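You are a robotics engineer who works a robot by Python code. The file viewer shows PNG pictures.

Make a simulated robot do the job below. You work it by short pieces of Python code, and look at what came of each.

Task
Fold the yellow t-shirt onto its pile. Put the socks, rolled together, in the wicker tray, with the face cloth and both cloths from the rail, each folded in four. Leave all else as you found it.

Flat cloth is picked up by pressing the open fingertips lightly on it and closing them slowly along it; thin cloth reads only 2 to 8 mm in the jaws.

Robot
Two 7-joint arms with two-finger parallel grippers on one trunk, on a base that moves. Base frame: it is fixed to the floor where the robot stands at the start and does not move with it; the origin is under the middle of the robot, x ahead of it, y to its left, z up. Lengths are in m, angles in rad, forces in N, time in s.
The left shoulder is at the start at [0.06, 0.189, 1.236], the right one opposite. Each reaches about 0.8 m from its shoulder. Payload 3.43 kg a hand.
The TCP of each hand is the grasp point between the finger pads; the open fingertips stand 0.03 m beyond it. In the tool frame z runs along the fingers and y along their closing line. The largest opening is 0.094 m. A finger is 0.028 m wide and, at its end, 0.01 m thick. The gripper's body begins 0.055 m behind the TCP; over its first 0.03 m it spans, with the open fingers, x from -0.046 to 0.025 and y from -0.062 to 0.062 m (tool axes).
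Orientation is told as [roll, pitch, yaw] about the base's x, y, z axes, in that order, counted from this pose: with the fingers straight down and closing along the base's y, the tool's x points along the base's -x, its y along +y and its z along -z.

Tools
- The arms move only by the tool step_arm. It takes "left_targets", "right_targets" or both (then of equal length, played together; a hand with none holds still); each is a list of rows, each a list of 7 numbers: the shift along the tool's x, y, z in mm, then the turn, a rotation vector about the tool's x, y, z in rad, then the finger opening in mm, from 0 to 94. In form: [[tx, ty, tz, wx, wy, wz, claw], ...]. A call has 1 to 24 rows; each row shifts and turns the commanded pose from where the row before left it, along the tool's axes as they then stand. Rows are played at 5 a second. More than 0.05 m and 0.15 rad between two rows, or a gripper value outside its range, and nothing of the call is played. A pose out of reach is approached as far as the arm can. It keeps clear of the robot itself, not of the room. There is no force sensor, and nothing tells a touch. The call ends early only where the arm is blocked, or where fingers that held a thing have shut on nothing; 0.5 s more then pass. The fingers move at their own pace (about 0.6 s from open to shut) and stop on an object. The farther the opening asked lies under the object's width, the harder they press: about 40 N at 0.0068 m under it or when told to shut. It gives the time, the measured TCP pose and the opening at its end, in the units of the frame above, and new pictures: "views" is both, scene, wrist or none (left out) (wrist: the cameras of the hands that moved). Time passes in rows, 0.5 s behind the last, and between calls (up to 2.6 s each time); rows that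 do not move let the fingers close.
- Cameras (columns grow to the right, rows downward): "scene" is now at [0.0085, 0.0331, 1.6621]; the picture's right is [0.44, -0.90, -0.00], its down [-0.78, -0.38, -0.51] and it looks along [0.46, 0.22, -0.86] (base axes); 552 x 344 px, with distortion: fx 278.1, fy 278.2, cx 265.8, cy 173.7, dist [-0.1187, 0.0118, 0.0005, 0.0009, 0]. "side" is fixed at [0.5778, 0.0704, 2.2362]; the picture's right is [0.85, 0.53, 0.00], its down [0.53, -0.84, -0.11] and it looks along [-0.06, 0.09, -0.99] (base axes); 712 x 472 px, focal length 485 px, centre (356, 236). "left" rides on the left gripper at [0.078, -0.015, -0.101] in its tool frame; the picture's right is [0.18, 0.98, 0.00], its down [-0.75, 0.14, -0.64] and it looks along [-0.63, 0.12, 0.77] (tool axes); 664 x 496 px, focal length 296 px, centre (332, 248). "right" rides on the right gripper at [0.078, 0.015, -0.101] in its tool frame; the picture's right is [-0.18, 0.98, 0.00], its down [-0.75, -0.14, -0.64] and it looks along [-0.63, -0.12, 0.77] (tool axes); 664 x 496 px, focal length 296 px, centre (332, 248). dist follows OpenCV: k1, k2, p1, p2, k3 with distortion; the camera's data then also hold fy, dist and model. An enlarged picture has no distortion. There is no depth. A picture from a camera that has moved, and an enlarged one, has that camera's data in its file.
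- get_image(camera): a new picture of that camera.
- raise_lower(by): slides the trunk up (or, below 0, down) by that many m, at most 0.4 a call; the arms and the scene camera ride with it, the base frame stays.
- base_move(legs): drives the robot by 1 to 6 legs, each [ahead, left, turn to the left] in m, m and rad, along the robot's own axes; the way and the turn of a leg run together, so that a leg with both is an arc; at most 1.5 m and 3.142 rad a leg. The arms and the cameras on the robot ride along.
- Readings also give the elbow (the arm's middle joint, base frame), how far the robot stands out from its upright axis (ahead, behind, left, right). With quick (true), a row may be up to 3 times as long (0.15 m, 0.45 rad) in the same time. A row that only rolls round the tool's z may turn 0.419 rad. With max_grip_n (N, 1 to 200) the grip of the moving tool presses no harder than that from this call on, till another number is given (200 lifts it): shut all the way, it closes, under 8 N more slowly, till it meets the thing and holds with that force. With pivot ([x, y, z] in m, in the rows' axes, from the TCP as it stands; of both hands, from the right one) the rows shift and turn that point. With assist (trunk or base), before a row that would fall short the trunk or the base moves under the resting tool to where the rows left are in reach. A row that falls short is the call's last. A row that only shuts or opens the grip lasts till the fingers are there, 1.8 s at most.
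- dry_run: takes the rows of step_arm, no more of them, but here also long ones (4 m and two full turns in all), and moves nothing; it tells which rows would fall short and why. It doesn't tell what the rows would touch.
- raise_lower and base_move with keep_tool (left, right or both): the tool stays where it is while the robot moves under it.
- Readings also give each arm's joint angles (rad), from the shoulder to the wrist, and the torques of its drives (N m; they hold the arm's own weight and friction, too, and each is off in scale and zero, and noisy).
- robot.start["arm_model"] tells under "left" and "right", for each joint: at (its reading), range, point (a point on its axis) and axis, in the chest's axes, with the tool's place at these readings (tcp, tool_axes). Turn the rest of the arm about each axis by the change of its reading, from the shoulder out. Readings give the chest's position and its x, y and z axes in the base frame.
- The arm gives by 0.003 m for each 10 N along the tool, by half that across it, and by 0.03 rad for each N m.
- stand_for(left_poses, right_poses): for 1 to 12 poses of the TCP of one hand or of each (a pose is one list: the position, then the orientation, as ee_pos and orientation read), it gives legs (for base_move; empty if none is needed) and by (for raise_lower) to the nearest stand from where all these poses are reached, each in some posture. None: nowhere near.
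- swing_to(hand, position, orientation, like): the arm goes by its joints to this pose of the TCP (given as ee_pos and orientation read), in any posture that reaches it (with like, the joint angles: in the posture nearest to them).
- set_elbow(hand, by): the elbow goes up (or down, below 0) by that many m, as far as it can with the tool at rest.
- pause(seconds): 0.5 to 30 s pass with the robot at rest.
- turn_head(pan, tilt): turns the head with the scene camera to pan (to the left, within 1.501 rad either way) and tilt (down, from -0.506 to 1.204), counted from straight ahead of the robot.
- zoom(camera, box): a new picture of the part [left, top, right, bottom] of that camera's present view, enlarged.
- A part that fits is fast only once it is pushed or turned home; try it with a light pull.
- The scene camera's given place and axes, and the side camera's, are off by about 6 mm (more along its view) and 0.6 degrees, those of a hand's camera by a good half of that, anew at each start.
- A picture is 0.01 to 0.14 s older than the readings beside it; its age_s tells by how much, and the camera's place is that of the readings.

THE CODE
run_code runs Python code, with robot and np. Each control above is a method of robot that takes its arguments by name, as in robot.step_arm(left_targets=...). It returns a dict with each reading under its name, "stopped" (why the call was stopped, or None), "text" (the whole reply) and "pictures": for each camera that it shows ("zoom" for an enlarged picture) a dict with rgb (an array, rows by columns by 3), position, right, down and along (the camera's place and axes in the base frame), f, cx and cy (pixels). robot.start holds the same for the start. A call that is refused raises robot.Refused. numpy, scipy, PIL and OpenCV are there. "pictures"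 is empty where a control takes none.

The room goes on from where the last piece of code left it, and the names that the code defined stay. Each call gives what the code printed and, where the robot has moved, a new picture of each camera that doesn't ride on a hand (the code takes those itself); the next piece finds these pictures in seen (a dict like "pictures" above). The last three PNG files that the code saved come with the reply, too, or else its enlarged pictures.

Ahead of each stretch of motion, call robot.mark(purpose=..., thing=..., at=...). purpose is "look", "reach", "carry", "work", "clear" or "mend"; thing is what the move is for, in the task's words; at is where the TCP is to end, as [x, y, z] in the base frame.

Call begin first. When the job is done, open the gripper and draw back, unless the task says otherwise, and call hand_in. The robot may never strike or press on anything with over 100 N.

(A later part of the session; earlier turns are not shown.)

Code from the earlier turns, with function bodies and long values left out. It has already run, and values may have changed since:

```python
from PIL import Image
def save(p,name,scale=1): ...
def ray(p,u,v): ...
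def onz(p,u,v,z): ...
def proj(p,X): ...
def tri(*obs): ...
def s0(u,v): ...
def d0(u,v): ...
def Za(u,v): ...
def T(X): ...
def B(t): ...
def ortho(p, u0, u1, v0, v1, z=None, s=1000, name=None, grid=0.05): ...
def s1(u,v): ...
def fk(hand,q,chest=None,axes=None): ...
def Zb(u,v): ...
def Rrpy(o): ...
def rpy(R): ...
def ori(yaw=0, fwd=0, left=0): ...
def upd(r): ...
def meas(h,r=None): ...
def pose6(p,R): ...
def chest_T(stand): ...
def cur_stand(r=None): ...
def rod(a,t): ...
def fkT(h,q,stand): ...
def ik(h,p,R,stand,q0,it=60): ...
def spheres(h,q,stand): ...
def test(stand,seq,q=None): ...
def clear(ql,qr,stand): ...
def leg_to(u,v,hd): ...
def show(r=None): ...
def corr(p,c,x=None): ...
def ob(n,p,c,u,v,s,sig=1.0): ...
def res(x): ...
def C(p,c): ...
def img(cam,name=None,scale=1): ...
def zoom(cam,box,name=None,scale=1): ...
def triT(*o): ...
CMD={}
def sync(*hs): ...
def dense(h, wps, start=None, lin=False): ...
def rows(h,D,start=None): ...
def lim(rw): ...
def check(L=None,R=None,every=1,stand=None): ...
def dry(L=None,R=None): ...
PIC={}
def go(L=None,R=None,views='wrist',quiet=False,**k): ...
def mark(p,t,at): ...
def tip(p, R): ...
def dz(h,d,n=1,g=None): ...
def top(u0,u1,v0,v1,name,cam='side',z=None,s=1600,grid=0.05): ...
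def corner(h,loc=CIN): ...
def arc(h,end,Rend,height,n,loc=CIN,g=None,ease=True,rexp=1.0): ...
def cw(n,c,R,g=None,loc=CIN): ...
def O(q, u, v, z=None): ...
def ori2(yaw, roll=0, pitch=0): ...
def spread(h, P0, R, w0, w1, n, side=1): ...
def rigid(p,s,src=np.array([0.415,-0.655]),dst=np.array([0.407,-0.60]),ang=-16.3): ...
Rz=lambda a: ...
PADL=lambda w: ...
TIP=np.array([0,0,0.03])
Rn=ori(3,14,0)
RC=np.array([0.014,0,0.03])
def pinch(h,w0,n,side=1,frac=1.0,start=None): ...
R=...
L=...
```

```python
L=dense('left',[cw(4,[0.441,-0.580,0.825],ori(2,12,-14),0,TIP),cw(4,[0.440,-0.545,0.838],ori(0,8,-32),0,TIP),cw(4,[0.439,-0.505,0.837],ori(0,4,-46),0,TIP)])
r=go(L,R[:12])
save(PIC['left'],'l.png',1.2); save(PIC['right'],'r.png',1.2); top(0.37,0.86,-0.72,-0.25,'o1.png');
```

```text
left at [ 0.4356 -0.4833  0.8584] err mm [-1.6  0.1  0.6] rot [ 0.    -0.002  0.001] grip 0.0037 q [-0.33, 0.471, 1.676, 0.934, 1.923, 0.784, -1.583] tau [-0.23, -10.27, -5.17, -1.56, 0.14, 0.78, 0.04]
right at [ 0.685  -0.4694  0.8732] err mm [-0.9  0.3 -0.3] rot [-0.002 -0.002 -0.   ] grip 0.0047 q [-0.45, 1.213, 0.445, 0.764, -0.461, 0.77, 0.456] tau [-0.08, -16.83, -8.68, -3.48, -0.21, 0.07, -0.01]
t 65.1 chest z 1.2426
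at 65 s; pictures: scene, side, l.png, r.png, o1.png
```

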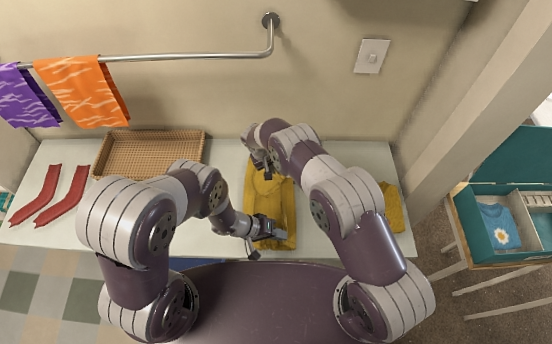

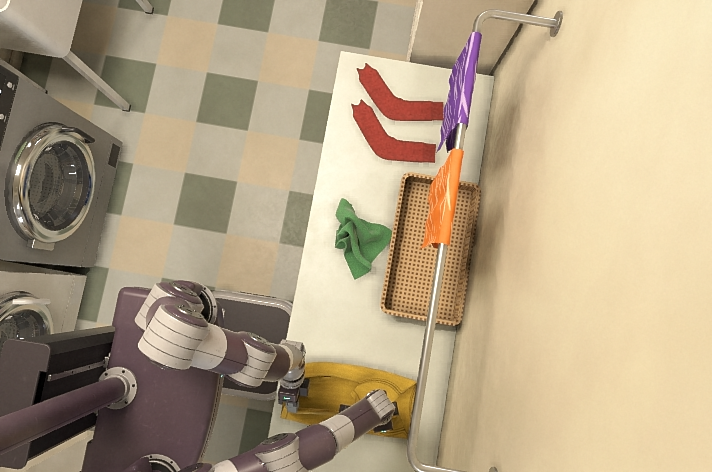

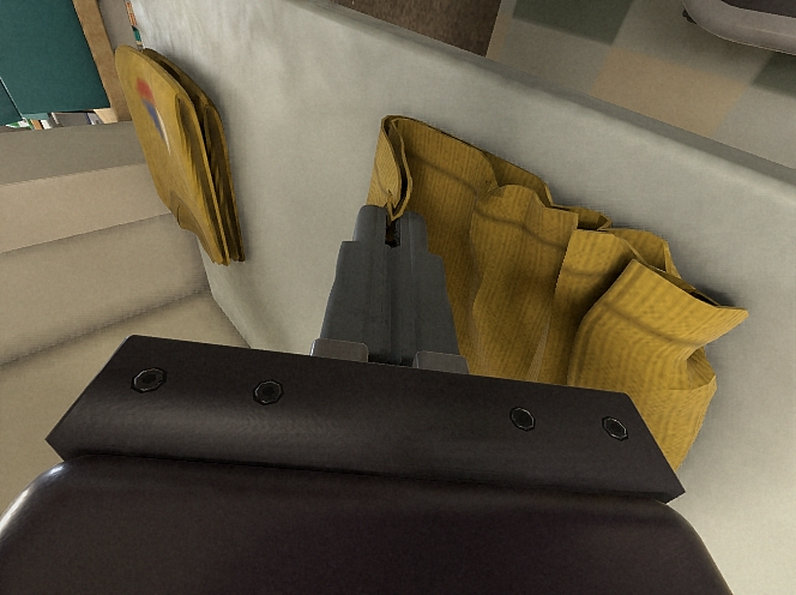

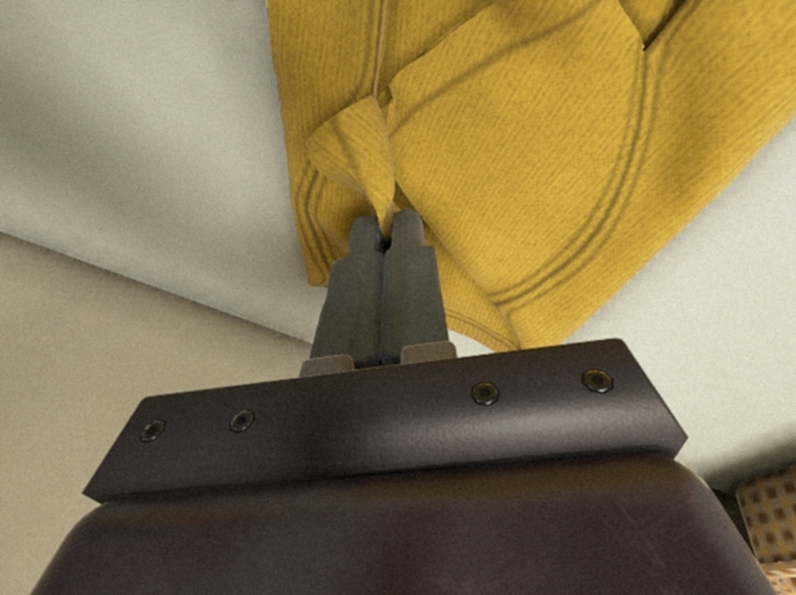

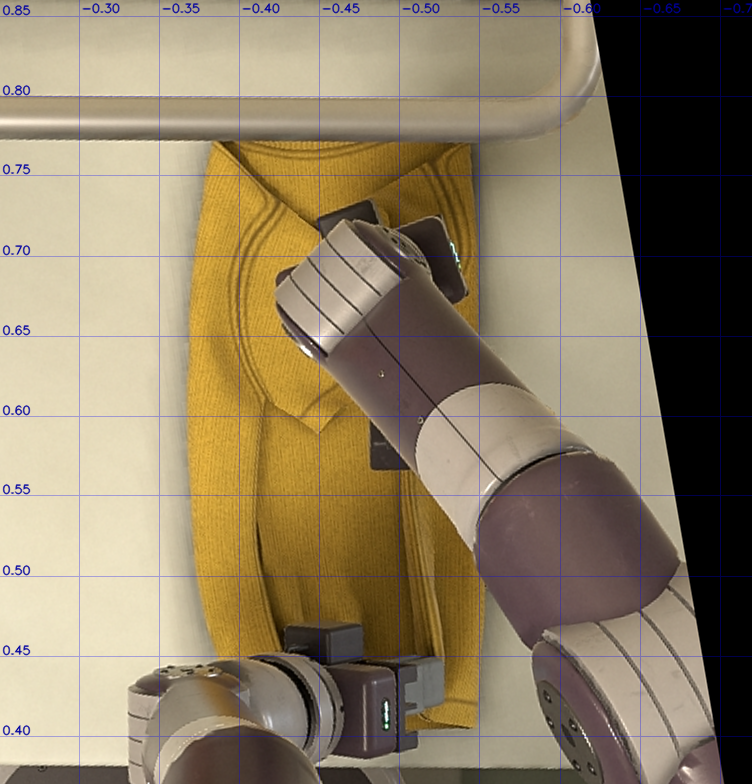

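```python
R=dense('right',[cw(3,[0.689,-0.445,0.832],ori(28,8,-18),0,TIP),cw(3,[0.688,-0.434,0.817],ori(30,9,-18),0,TIP)])
L=dense('left',[cw(3,[0.439,-0.499,0.826],ori(0,2,-48),0,TIP),cw(3,[0.439,-0.503,0.816],ori(0,2,-48),0,TIP)])
dry(L,R); r=go(L,R)
save(PIC['left'],'l.png',1.2); save(PIC['right'],'r.png',1.2); top(0.37,0.86,-0.72,-0.25,'o1.png');
```

```text
left 6 (5.4, 0.016); right 6 (14.9, 0.049); every row is in reach
model: err 0.0002 {'arms': (0.027, 5), 'rail': (0.131, 0), 'wall': (0.131, 2), 'frame': (0.396, 0)} [-0.29  0.66  1.58  0.85  1.85  0.83 -1.56] [-0.54  1.48  0.27  0.57 -0.45  0.91  0.32]
left at [ 0.4373 -0.4804  0.8371] err mm [-0.8  0.3  1. ] rot [ 0.002 -0.002  0.002] grip 0.0037 q [-0.291, 0.628, 1.51, 1.002, 1.897, 0.836, -1.616] tau [0.01, -11.19, -4.66, -1.01, -0.03, 0.87, 0.04]
right at [ 0.683  -0.4243  0.8458] err mm [-0.4  0.4  0.6] rot [ 0.001 -0.002 -0.004] grip 0.0047 q [-0.541, 1.421, 0.26, 0.663, -0.461, 0.881, 0.344] tau [-0.3, -17.41, -8.85, -3.65, -0.31, 0.08, 0.02]
t 66.9 chest z 1.232
at 67 s; pictures: scene, side, l.png, r.png, o1.png
```

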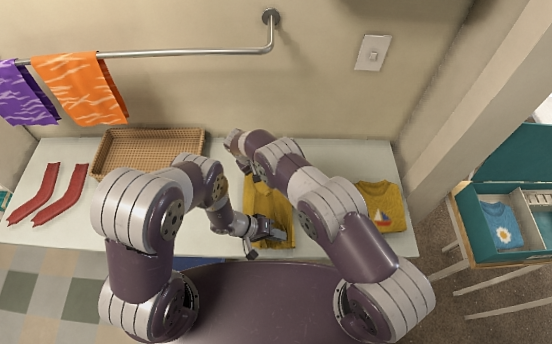

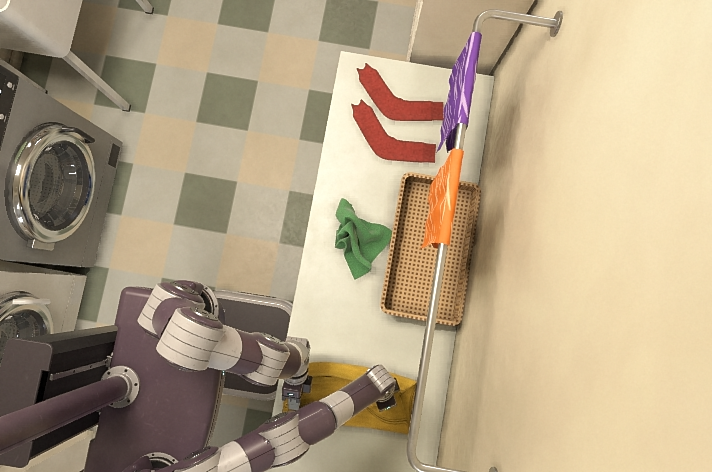

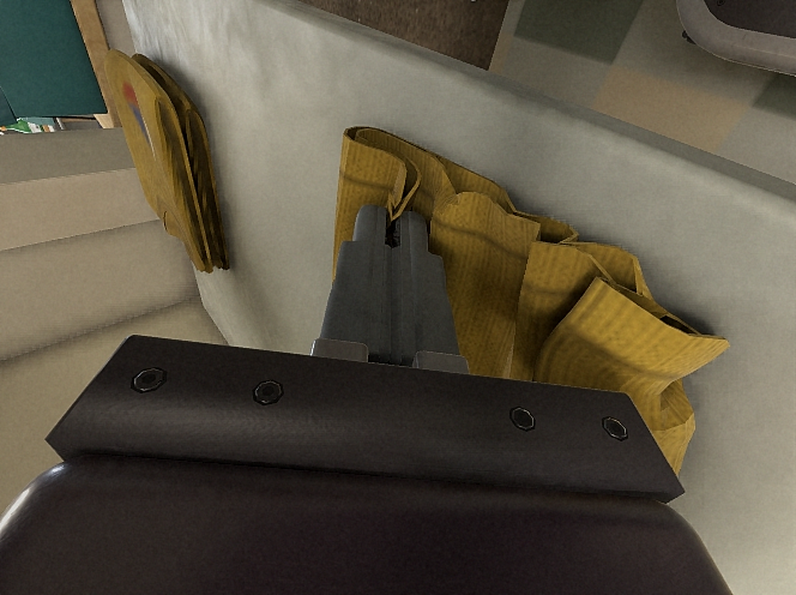

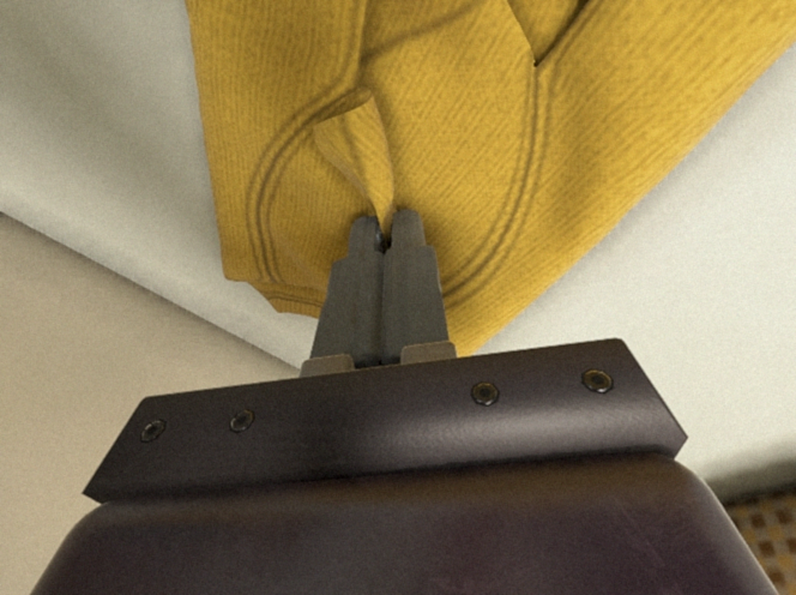

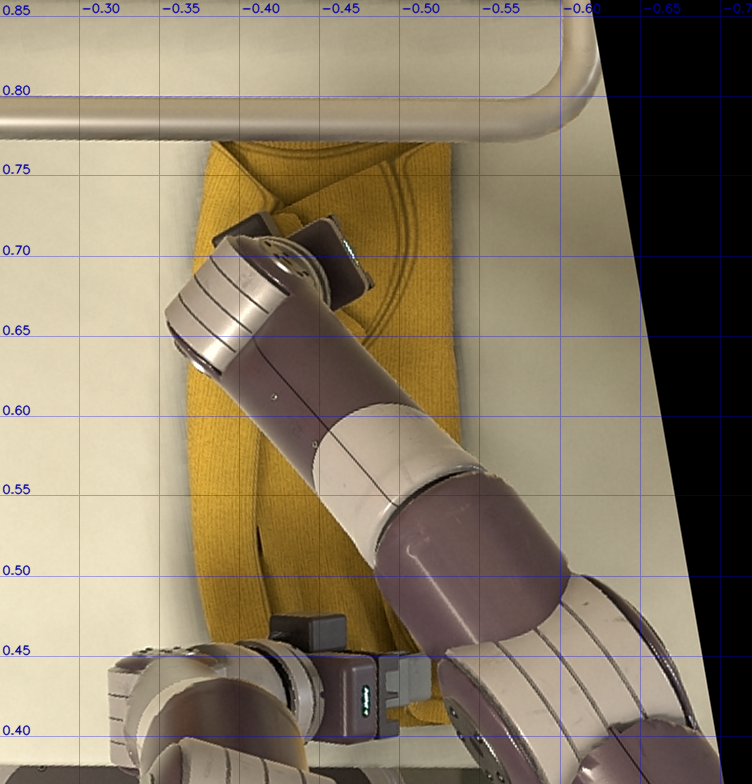

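```python
mark('reach','yellow t-shirt',[0.42,-0.525,0.835])
d=np.array([-0.5,0.866,0]); t0=np.array([0.688,-0.434,0.817]); PM=lambda w: np.array([0,-w/2000,0.03])
R=dense('right',[cw(2,t0+[0,0,0.002],ori(30,9,-8),14,PM(14)),cw(2,t0+d*0.002-[0,0,0.002],ori(30,9,0),30,PM(30)),cw(4,t0+d*0.045-[0,0,0.003],ori(30,10,3),30,PM(30)),cw(2,t0+d*0.055+[-0.01,0,0.03],ori(34,9,3),30,PM(30)),
    cw(6,[0.53,-0.52,0.875],ori(66,4,6),30,TIP),cw(4,[0.425,-0.528,0.845],ori(90,0,6),30,TIP)])
t1=np.array([0.439,-0.503,0.816])
L=dense('left',[cw(3,t1,ori(0,2,-46),16,PADL(16)),cw(3,t1+[0,0.022,0.028],ori(-6,2,-40),20,PADL(20)),cw(4,[0.435,-0.41,0.865],ori(-30,1,-28),26,TIP),cw(6,[0.425,-0.395,0.862],ori(-68,0,-14),30,TIP),cw(4,[0.42,-0.412,0.845],ori(-90,0,-6),30,TIP)])
dry(L,R)
```

```text
left 20 (24.6, 0.117); right 20 (40.7, 0.105); every row is in reach
model: err 0.0002 {'arms': (0.02, 0), 'rail': (0.134, 3), 'wall': (0.134, 0), 'frame': (0.345, 16)} [-0.52  0.26  1.36  1.43  1.13  0.1  -2.18] [-0.35  0.05  1.62  1.31  0.67  0.16 -1.86]
at 67 s; pictures: scene, side
```

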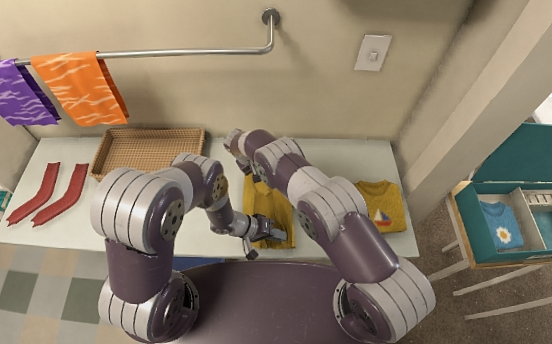

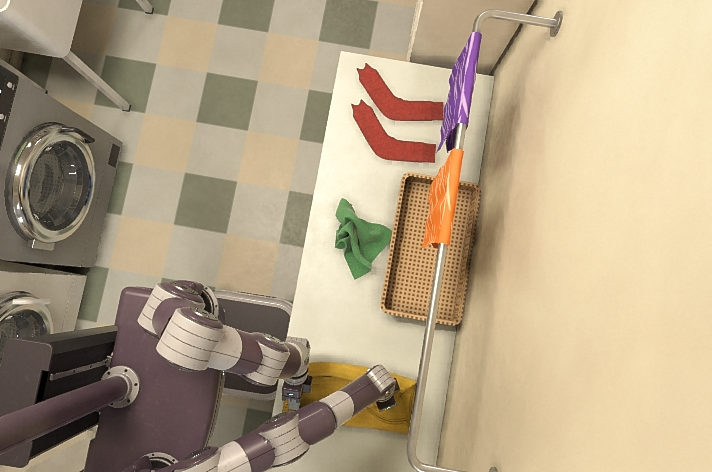

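```python
Lall,Rall=L,R
r=go(L[:16],R[:16])
save(PIC['right'],'r.png',1.2); zoom('scene',[215,135,335,260],'z1.png',2); top(0.37,0.86,-0.72,-0.25,'o1.png');
```

```text
left at [ 0.4246 -0.3869  0.8916] err mm [-0.4  0.9  0.5] rot [-0.001 -0.    -0.   ] grip 0.0305 q [-0.332, 0.061, 1.573, 1.356, 1.279, 0.241, -2.131] tau [0.07, -8.14, -7.1, -1.41, 0.08, 0.14, 0.01]
right at [ 0.5281 -0.5232  0.905 ] err mm [ 0.2 -0.   0.2] rot [ 0.002 -0.004  0.003] grip 0.0298 q [-0.281, 0.391, 1.122, 1.361, 0.459, 0.183, -1.311] tau [-0.6, -10.09, -7.18, -1.68, 0.0, -0.04, 0.02]
t 70.6 chest z 1.2395
at 71 s; pictures: scene, side, r.png, z1.png, o1.png
```

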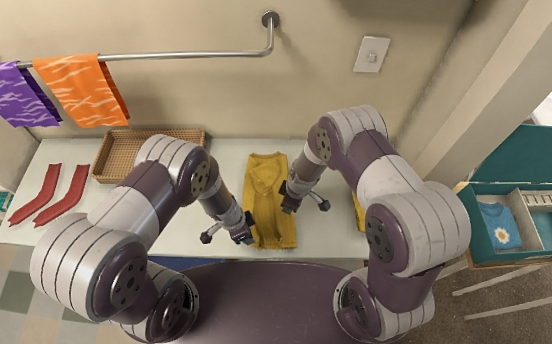

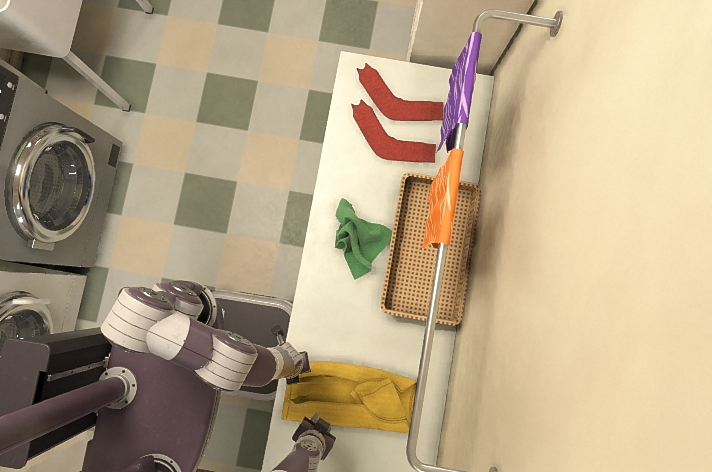

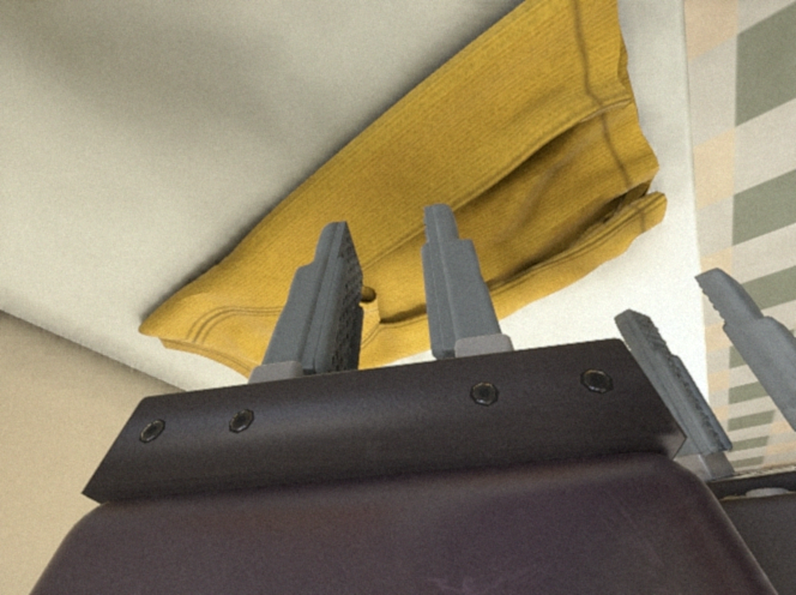

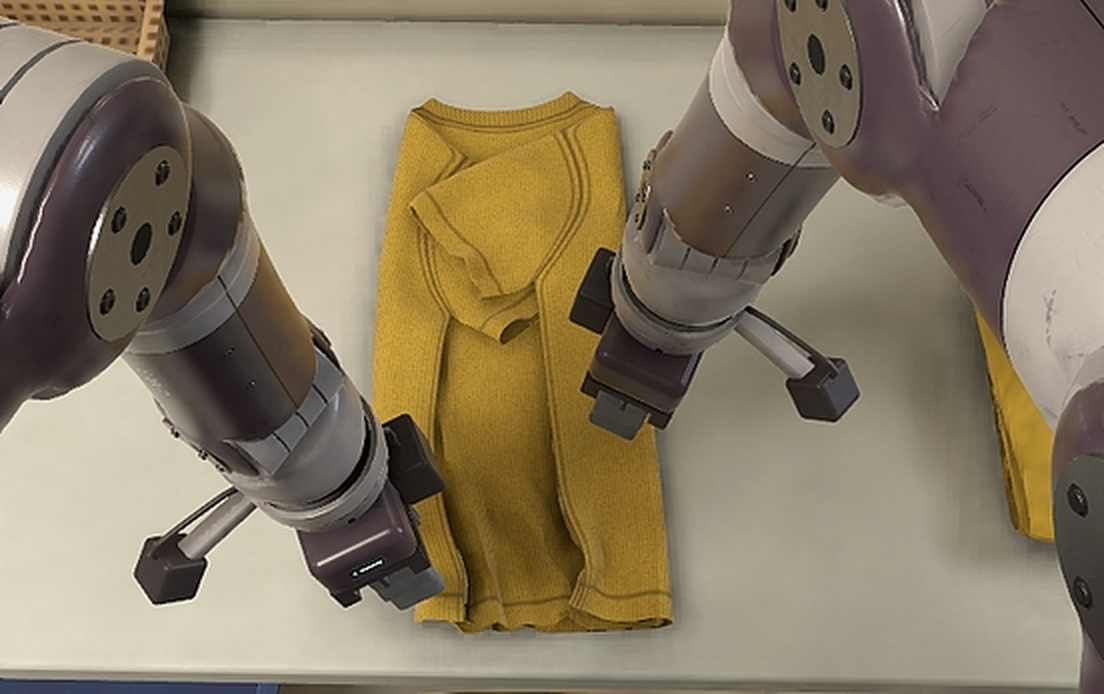

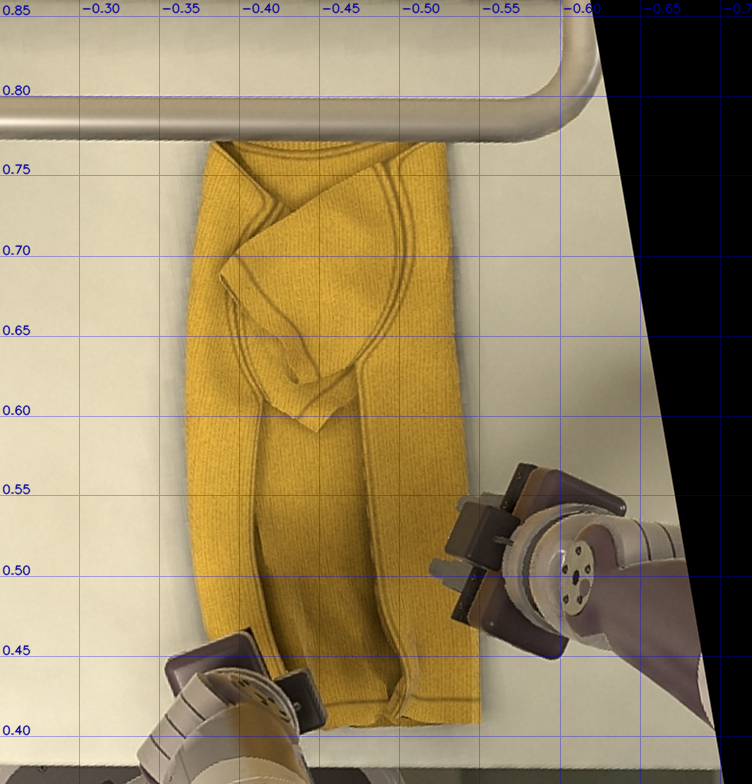

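```python
L=dense('left',[cw(5,[0.424,-0.416,0.832],ori(-90,0,-1),32,TIP)])
R=dense('right',[cw(5,[0.425,-0.534,0.832],ori(90,0,3),32,TIP)])
dry(L,R); r=go(L,R)
zoom('left',[160,100,500,340],'z1.png',1.3); zoom('right',[160,100,500,340],'z2.png',1.3)
a=ortho(PIC['left'],0.38,0.48,-0.47,-0.37,z=0.806,s=5000,name='o1.png',grid=0.01); b=ortho(PIC['right'],0.38,0.48,-0.58,-0.48,z=0.806,s=5000,name='o2.png',grid=0.01)
Image.fromarray(np.hstack([np.array(Image.open('o1.png'))[:499,:499],np.array(Image.open('o2.png'))[:499,:499]])).save('o1.png'); import os; os.remove('o2.png')
```

```text
left 5 (8.0, 0.089); right 5 (22.4, 0.085); every row is in reach
model: err 0.0001 {'arms': (0.022, 4), 'rail': (0.21, 0), 'wall': (0.288, 0), 'frame': (0.347, 0)} [-0.59  0.51  1.11  1.51  1.06  0.02 -2.05] [-0.38  0.2   1.55  1.28  0.52  0.1  -1.69]
left at [ 0.4232 -0.4158  0.8621] err mm [-0.8 -0.4  0.1] rot [ 0.001 -0.002 -0.002] grip 0.0305 q [-0.599, 0.492, 1.124, 1.506, 1.052, 0.014, -2.039] tau [0.25, -10.57, -6.81, -1.18, 0.08, -0.11, 0.0]
right at [ 0.424  -0.5362  0.8624] err mm [-1.  -0.7  0.4] rot [0.004 0.002 0.004] grip 0.0328 q [-0.379, 0.175, 1.581, 1.274, 0.517, 0.103, -1.696] tau [-0.08, -7.33, -6.24, -1.16, 0.0, 0.09, 0.01]
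t 72.1 chest z 1.2393
at 72 s; pictures: scene, side, z1.png, z2.png, o1.png
```

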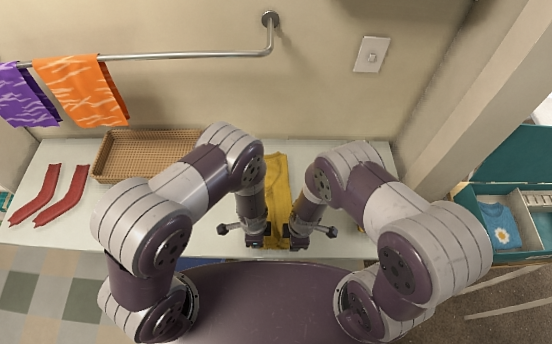

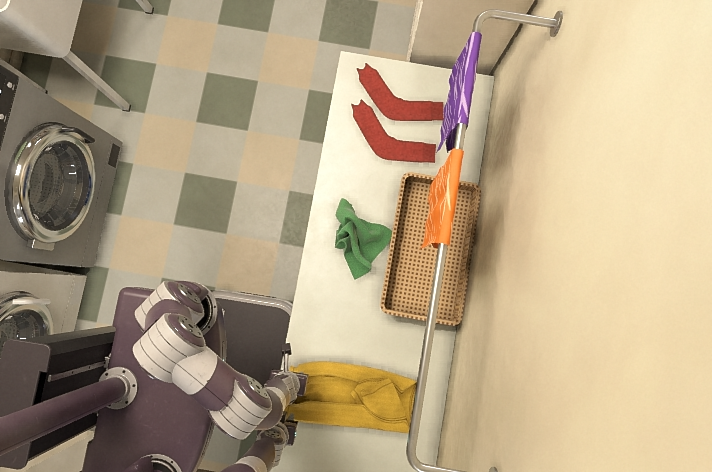

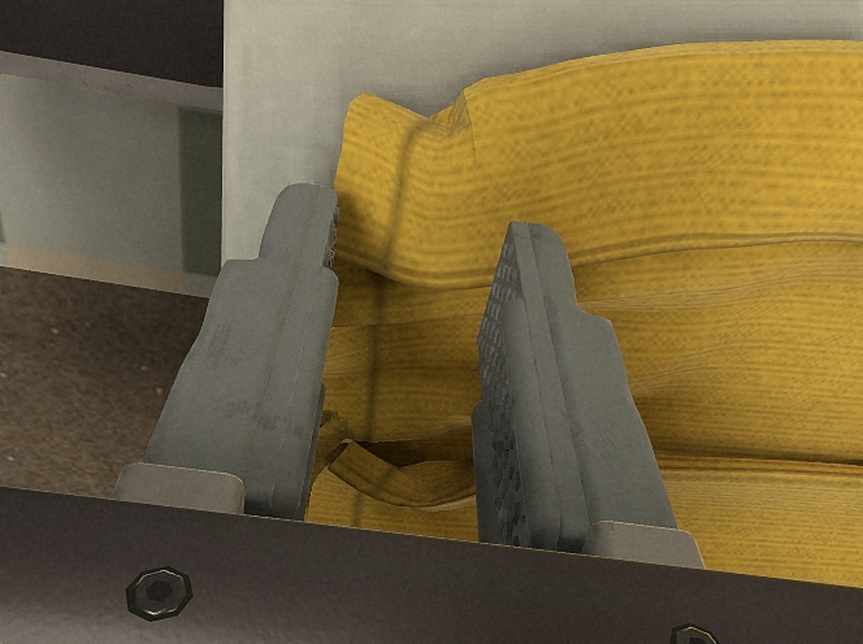

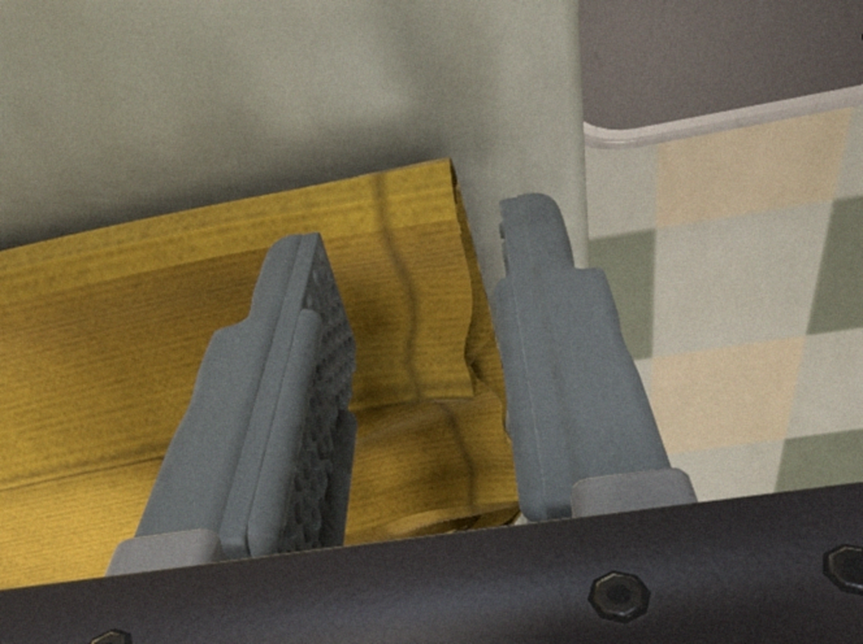

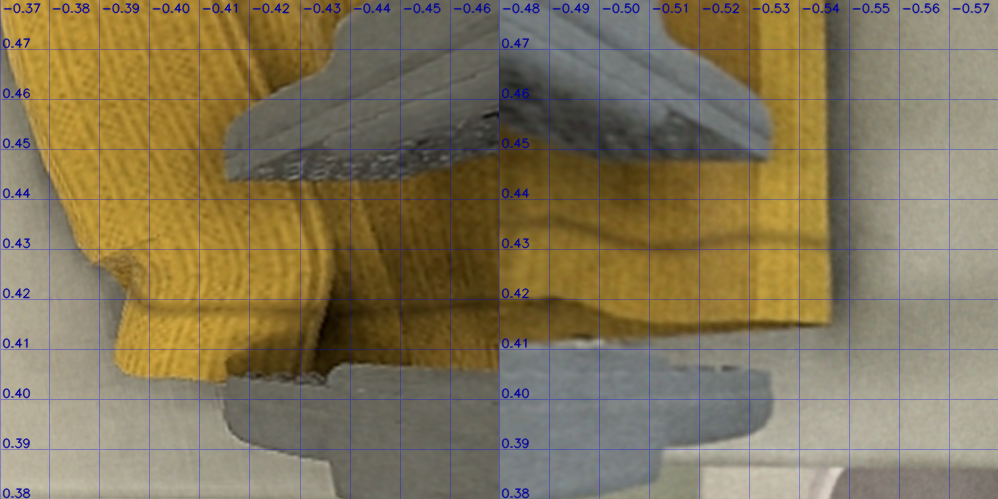

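```python
mark('work','yellow t-shirt',[0.69,-0.38,0.86])
L=dense('left',[cw(3,[0.4265,-0.413,0.806],ori(-90,0,0),32,TIP),cw(2,[0.4265,-0.413,0.7995],ori(-90,0,0),32,TIP)]); L+=pinch('left',32,6,1,start=L[-1][:2])
R=dense('right',[cw(3,[0.4365,-0.533,0.806],ori(90,0,1),32,TIP),cw(2,[0.4365,-0.533,0.7995],ori(90,0,1),32,TIP)]); R+=pinch('right',32,6,-1,start=R[-1][:2])
dry(L,R); r=go(L,R)
zoom('left',[160,100,500,340],'z1.png',1.3); zoom('right',[160,100,500,340],'z2.png',1.3); top(0.37,0.86,-0.72,-0.25,'o1.png');
```

```text
left 12 (11.2, 0.006); right 12 (12.4, 0.012); every row is in reach
model: err 0.0002 {'arms': (0.0, 9), 'rail': (0.218, 10), 'wall': (0.342, 10), 'frame': (0.349, 10)} [-0.56  0.69  1.02  1.43  1.03  0.   -2.06] [-0.38  0.53  1.29  1.28  0.43  0.04 -1.61]
left at [ 0.4388 -0.4129  0.8338] err mm [-2.2  0.1  4.3] rot [ 0.002 -0.003 -0.001] grip 0.0062 q [-0.569, 0.674, 1.025, 1.443, 1.019, -0.003, -2.033] tau [0.32, -9.41, -5.05, -1.37, 0.02, -0.49, 0.04]
right at [ 0.4492 -0.533   0.8333] err mm [-1.8  0.5  3.8] rot [ 0.002 -0.002 -0.   ] grip 0.007 q [-0.377, 0.504, 1.309, 1.281, 0.41, 0.042, -1.59] tau [0.05, -7.32, -4.55, -1.15, -0.07, -0.52, 0.02]
t 74.5 chest z 1.2396
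at 75 s; pictures: scene, side, z1.png, z2.png, o1.png
```

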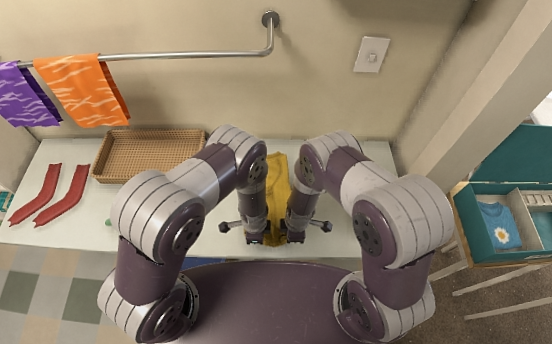

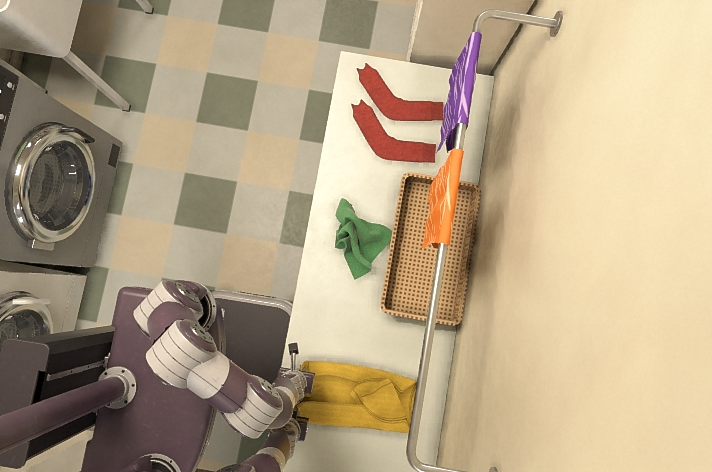

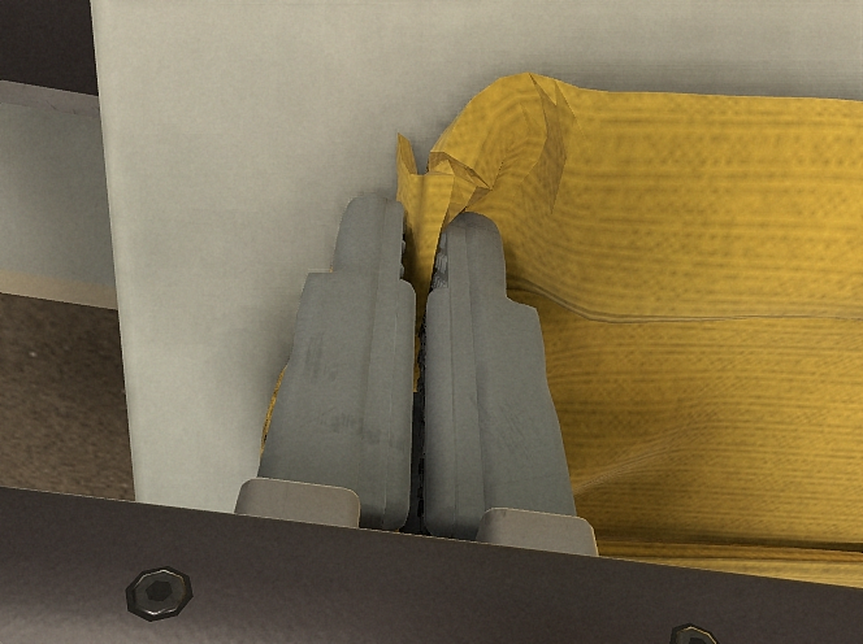

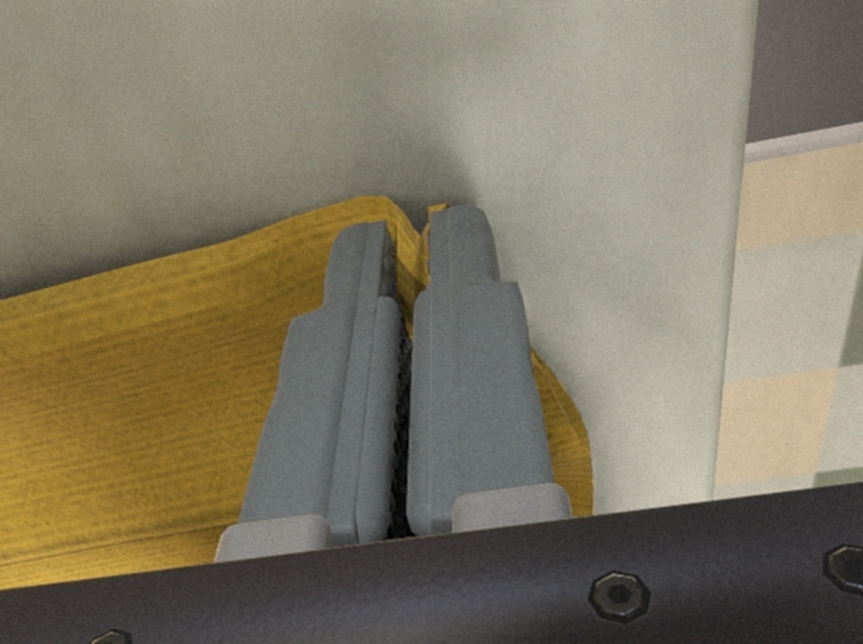

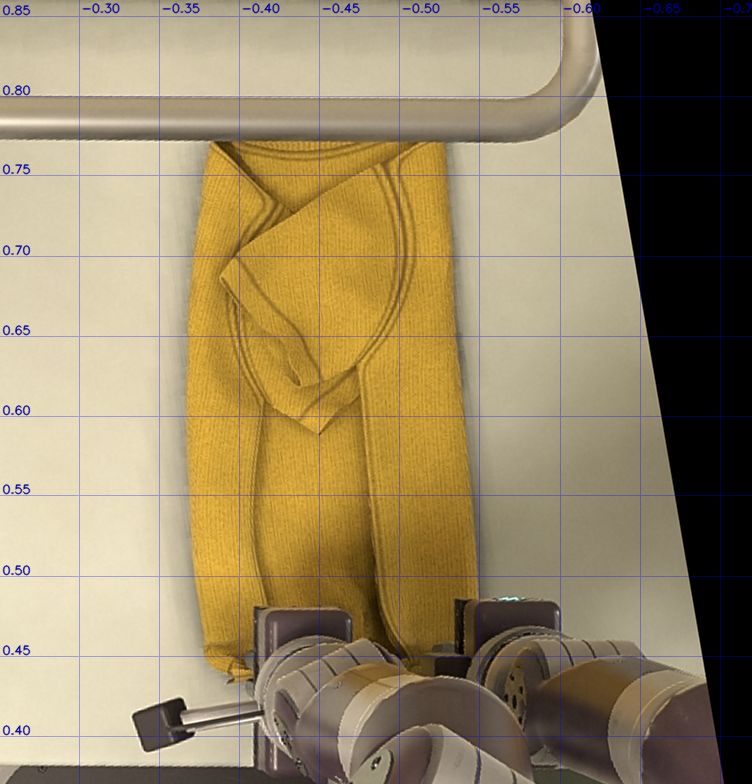

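```python
L=dense('left',[cw(3,[0.441,-0.398,0.835],ori(-90,0,-3),0,TIP),cw(5,[0.455,-0.379,0.925],ori(-90,-2,-6),0,TIP),cw(4,[0.52,-0.376,0.955],ori(-90,-6,-6),0,TIP)])
R=dense('right',[cw(3,[0.450,-0.533,0.835],ori(90,0,3),0,TIP),cw(5,[0.462,-0.533,0.925],ori(90,-2,6),0,TIP),cw(4,[0.527,-0.530,0.955],ori(90,-6,6),0,TIP)])
dry(L,R); r=go(L,R)
save(PIC['left'],'l.png',1.2); zoom('scene',[215,135,335,260],'z1.png',1.5); top(0.37,0.86,-0.72,-0.25,'o1.png');
```

```text
left 12 (22.8, 0.017); right 12 (23.0, 0.017); every row is in reach
model: err 0.0001 {'arms': (0.016, 0), 'rail': (0.14, 11), 'wall': (0.256, 11), 'frame': (0.306, 11)} [-0.26  0.68  0.24  1.91  0.32  0.41 -1.63] [-0.22  0.25  1.03  1.35  0.22  0.6  -1.52]
left at [ 0.522  -0.3726  0.9861] err mm [-1.1  0.2  1.4] rot [ 0.002 -0.002  0.003] grip 0.0048 q [-0.265, 0.576, 0.393, 1.841, 0.312, 0.422, -1.606] tau [0.62, -12.44, -7.06, -2.33, -0.09, 0.17, -0.01]
right at [ 0.5287 -0.5334  0.9856] err mm [-1.4 -0.3  0.9] rot [ 0.003 -0.004 -0.   ] grip 0.007 q [-0.223, 0.211, 1.063, 1.354, 0.232, 0.597, -1.531] tau [-0.15, -9.81, -7.96, -2.76, -0.13, 0.09, 0.0]
t 77.6 chest z 1.2394
at 78 s; pictures: scene, side, l.png, z1.png, o1.png
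```

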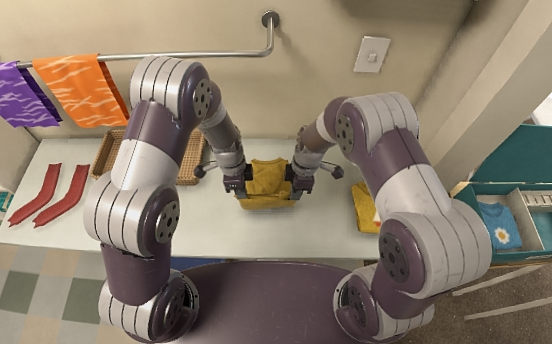

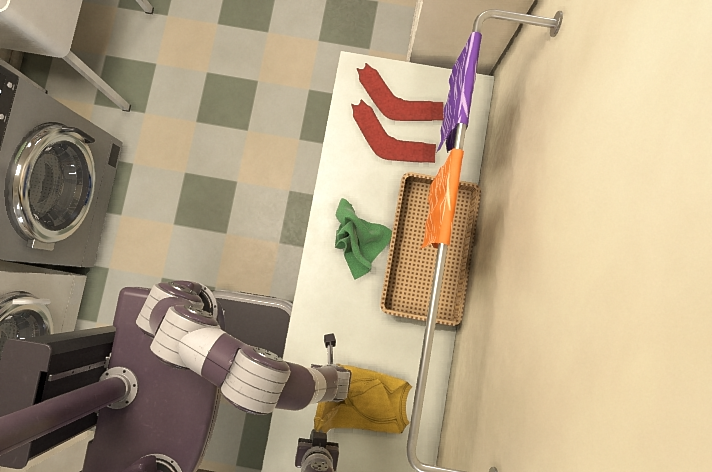

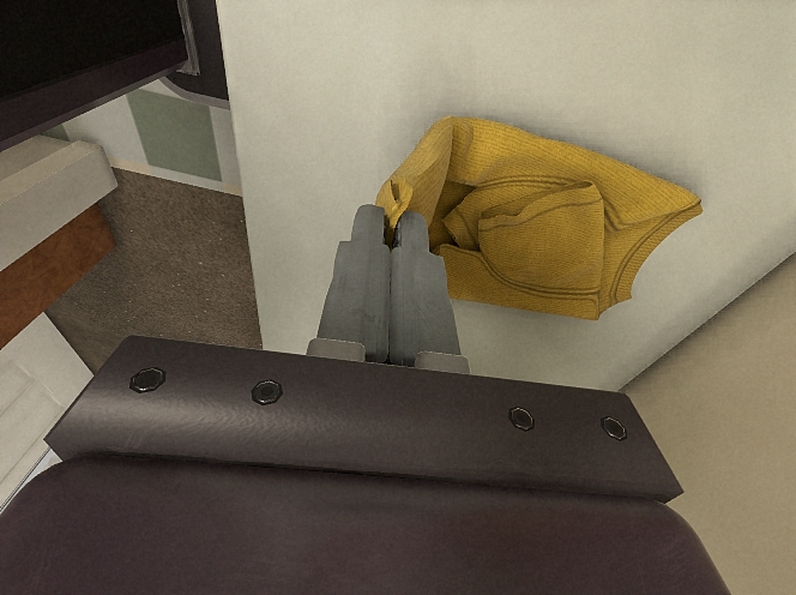

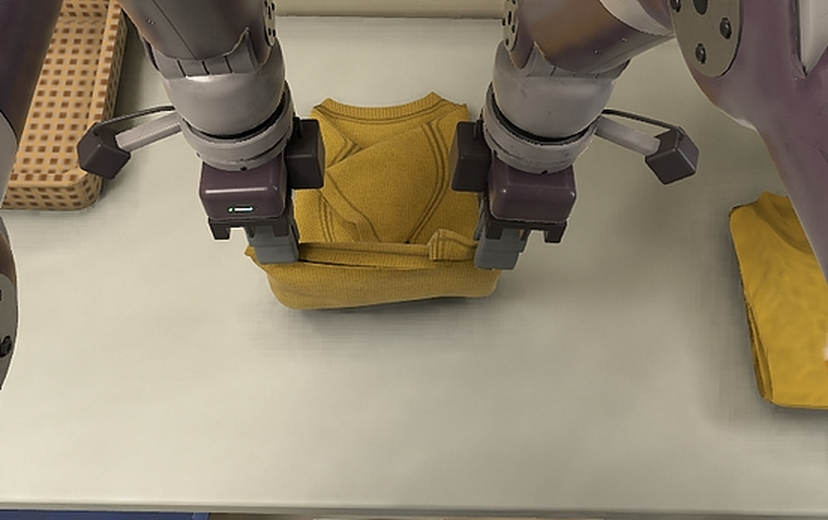

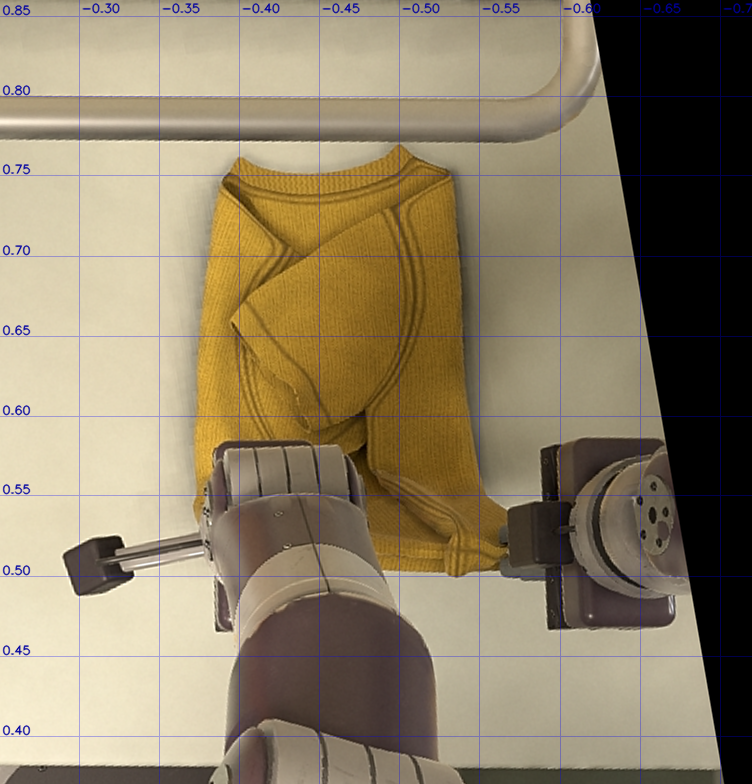

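```python
L=dense('left',[cw(4,[0.61,-0.384,0.935],ori(-90,-5,-5),0,TIP),cw(4,[0.682,-0.389,0.875],ori(-90,-3,-4),0,TIP),cw(4,[0.706,-0.392,0.822],ori(-90,-2,-3),0,TIP)])
R=dense('right',[cw(4,[0.618,-0.528,0.935],ori(90,-5,5),0,TIP),cw(4,[0.690,-0.528,0.875],ori(90,-3,4),0,TIP),cw(4,[0.714,-0.528,0.822],ori(90,-2,3),0,TIP)])
dry(L,R)
```

```text
left 12 (25.8, 0.01); right 12 (25.8, 0.01); every row is in reach
model: err 0.0 {'arms': (0.061, 11), 'rail': (0.072, 5), 'wall': (0.076, 11), 'frame': (0.297, 2)} [-0.24  1.49  0.05  0.82  0.08  0.81 -1.41] [-0.17  1.36  0.45  0.45  0.07  0.91 -1.43]
at 78 s; pictures: scene, side
```

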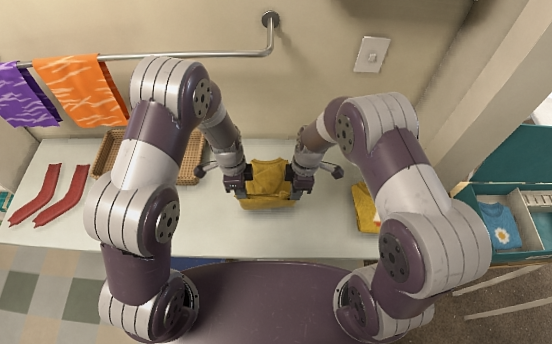

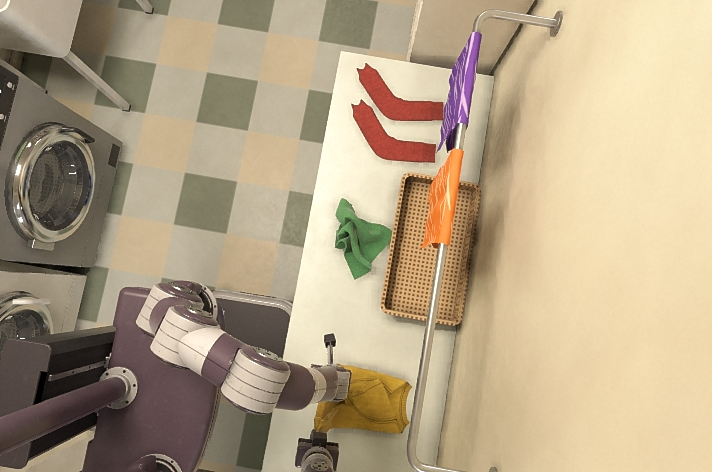

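```python
r=go(L,R)
save(PIC['left'],'l.png',1.2); save(PIC['right'],'r.png',1.2); zoom('scene',[215,125,335,235],'z1.png',1.5); 
```

```text
left at [ 0.7066 -0.3901  0.853 ] err mm [-0.5  0.4  1.1] rot [ 0.002 -0.002  0.   ] grip 0.0048 q [-0.237, 1.438, 0.089, 0.853, 0.079, 0.78, -1.403] tau [-0.09, -18.35, -9.64, -4.31, -0.02, 0.09, 0.03]
right at [ 0.7146 -0.5293  0.8525] err mm [-0.5  0.3  0.6] rot [-0.     0.002  0.001] grip 0.007 q [-0.176, 1.337, 0.403, 0.564, 0.077, 0.864, -1.433] tau [-0.35, -17.04, -8.85, -3.96, 0.02, 0.0, 0.01]
t 80.6 chest z 1.2376
at 82 s; pictures: scene, side, l.png, r.png, z1.png
```

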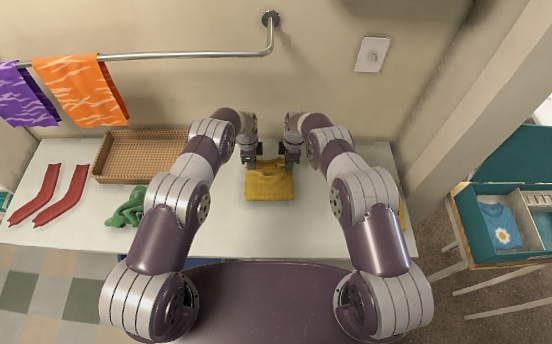

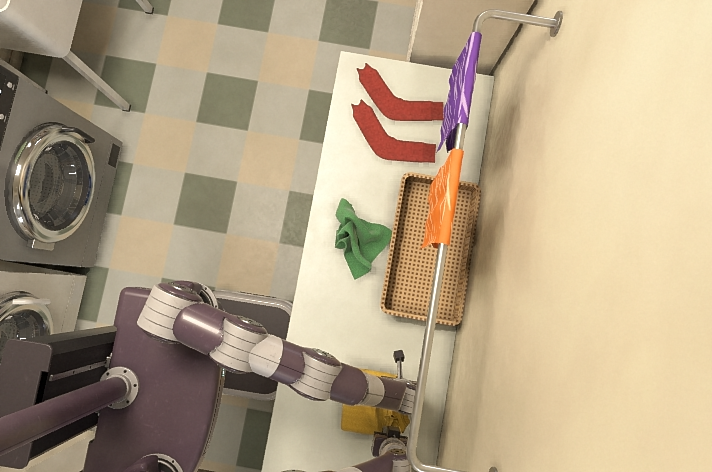

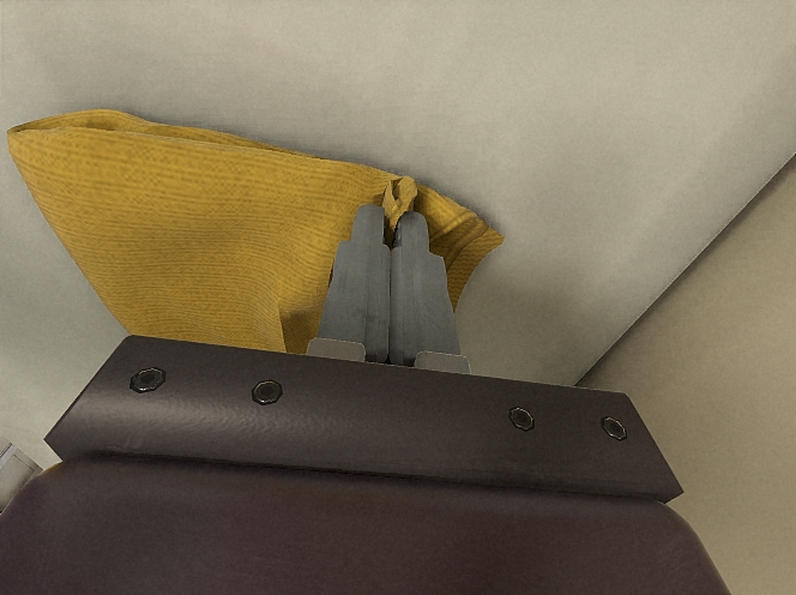

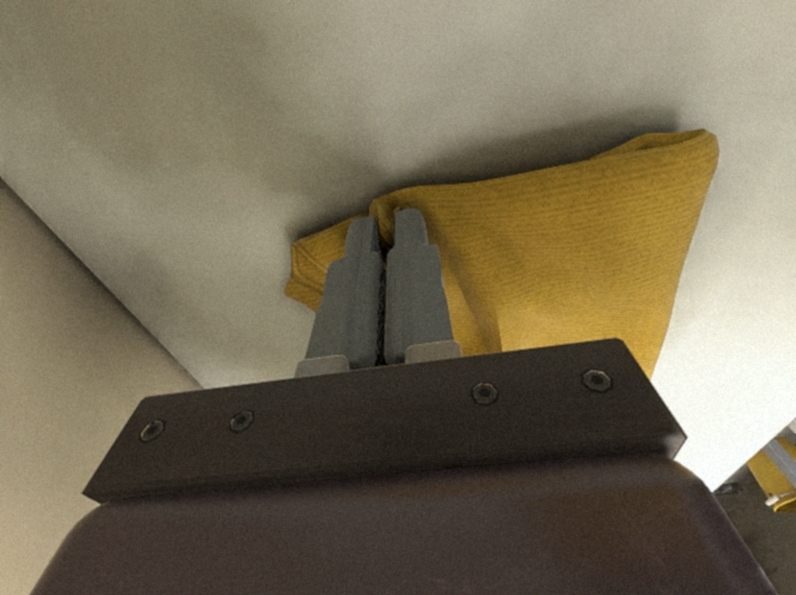

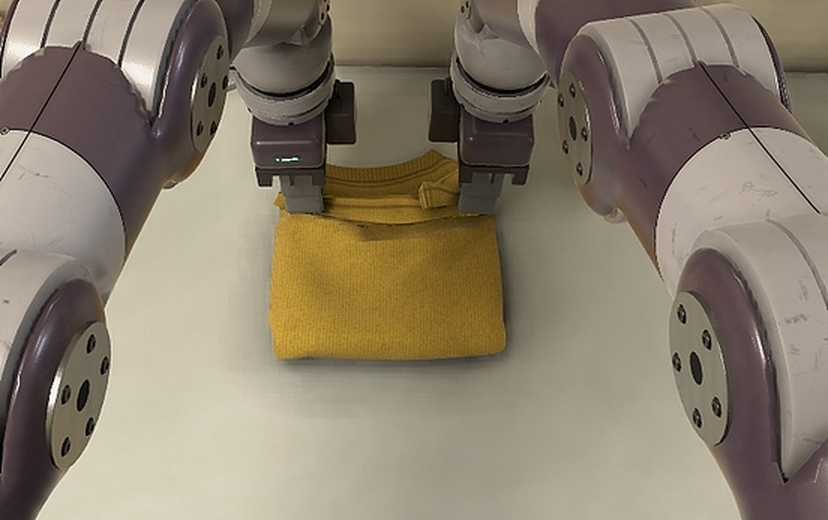

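```python
tl=corner('left',TIP); tr=corner('right',TIP); print(tl,tr)
PP=lambda w: np.array([0,w/2000,0.03])
L=dense('left',[cw(3,[0.700,-0.392,0.821],ori(-90,3,-2),34,PM(34)),cw(5,[0.745,-0.398,0.817],ori(-90,15,-1),34,PM(34)),cw(2,[0.748,-0.400,0.838],ori(-90,16,-1),34,PM(34))])
R=dense('right',[cw(3,[0.707,-0.528,0.821],ori(90,4,2),34,PP(34)),cw(5,[0.752,-0.526,0.817],ori(90,16,1),34,PP(34)),cw(2,[0.755,-0.524,0.838],ori(90,17,1),34,PP(34))])
dry(L,R)
```

```text
[ 0.7056 -0.3916  0.8231] [ 0.7134 -0.5278  0.8226]
left 10 (14.0, 0.042); right 10 (14.1, 0.042); every row is in reach
model: err 0.0001 {'arms': (0.041, 9), 'rail': (0.096, 9), 'wall': (0.053, 8), 'frame': (0.303, 0)} [-0.27  1.35  0.15  0.91 -0.12  0.45 -1.21] [-0.21  1.19  0.56  0.61 -0.1   0.49 -1.27]
at 82 s; pictures: scene, side
```

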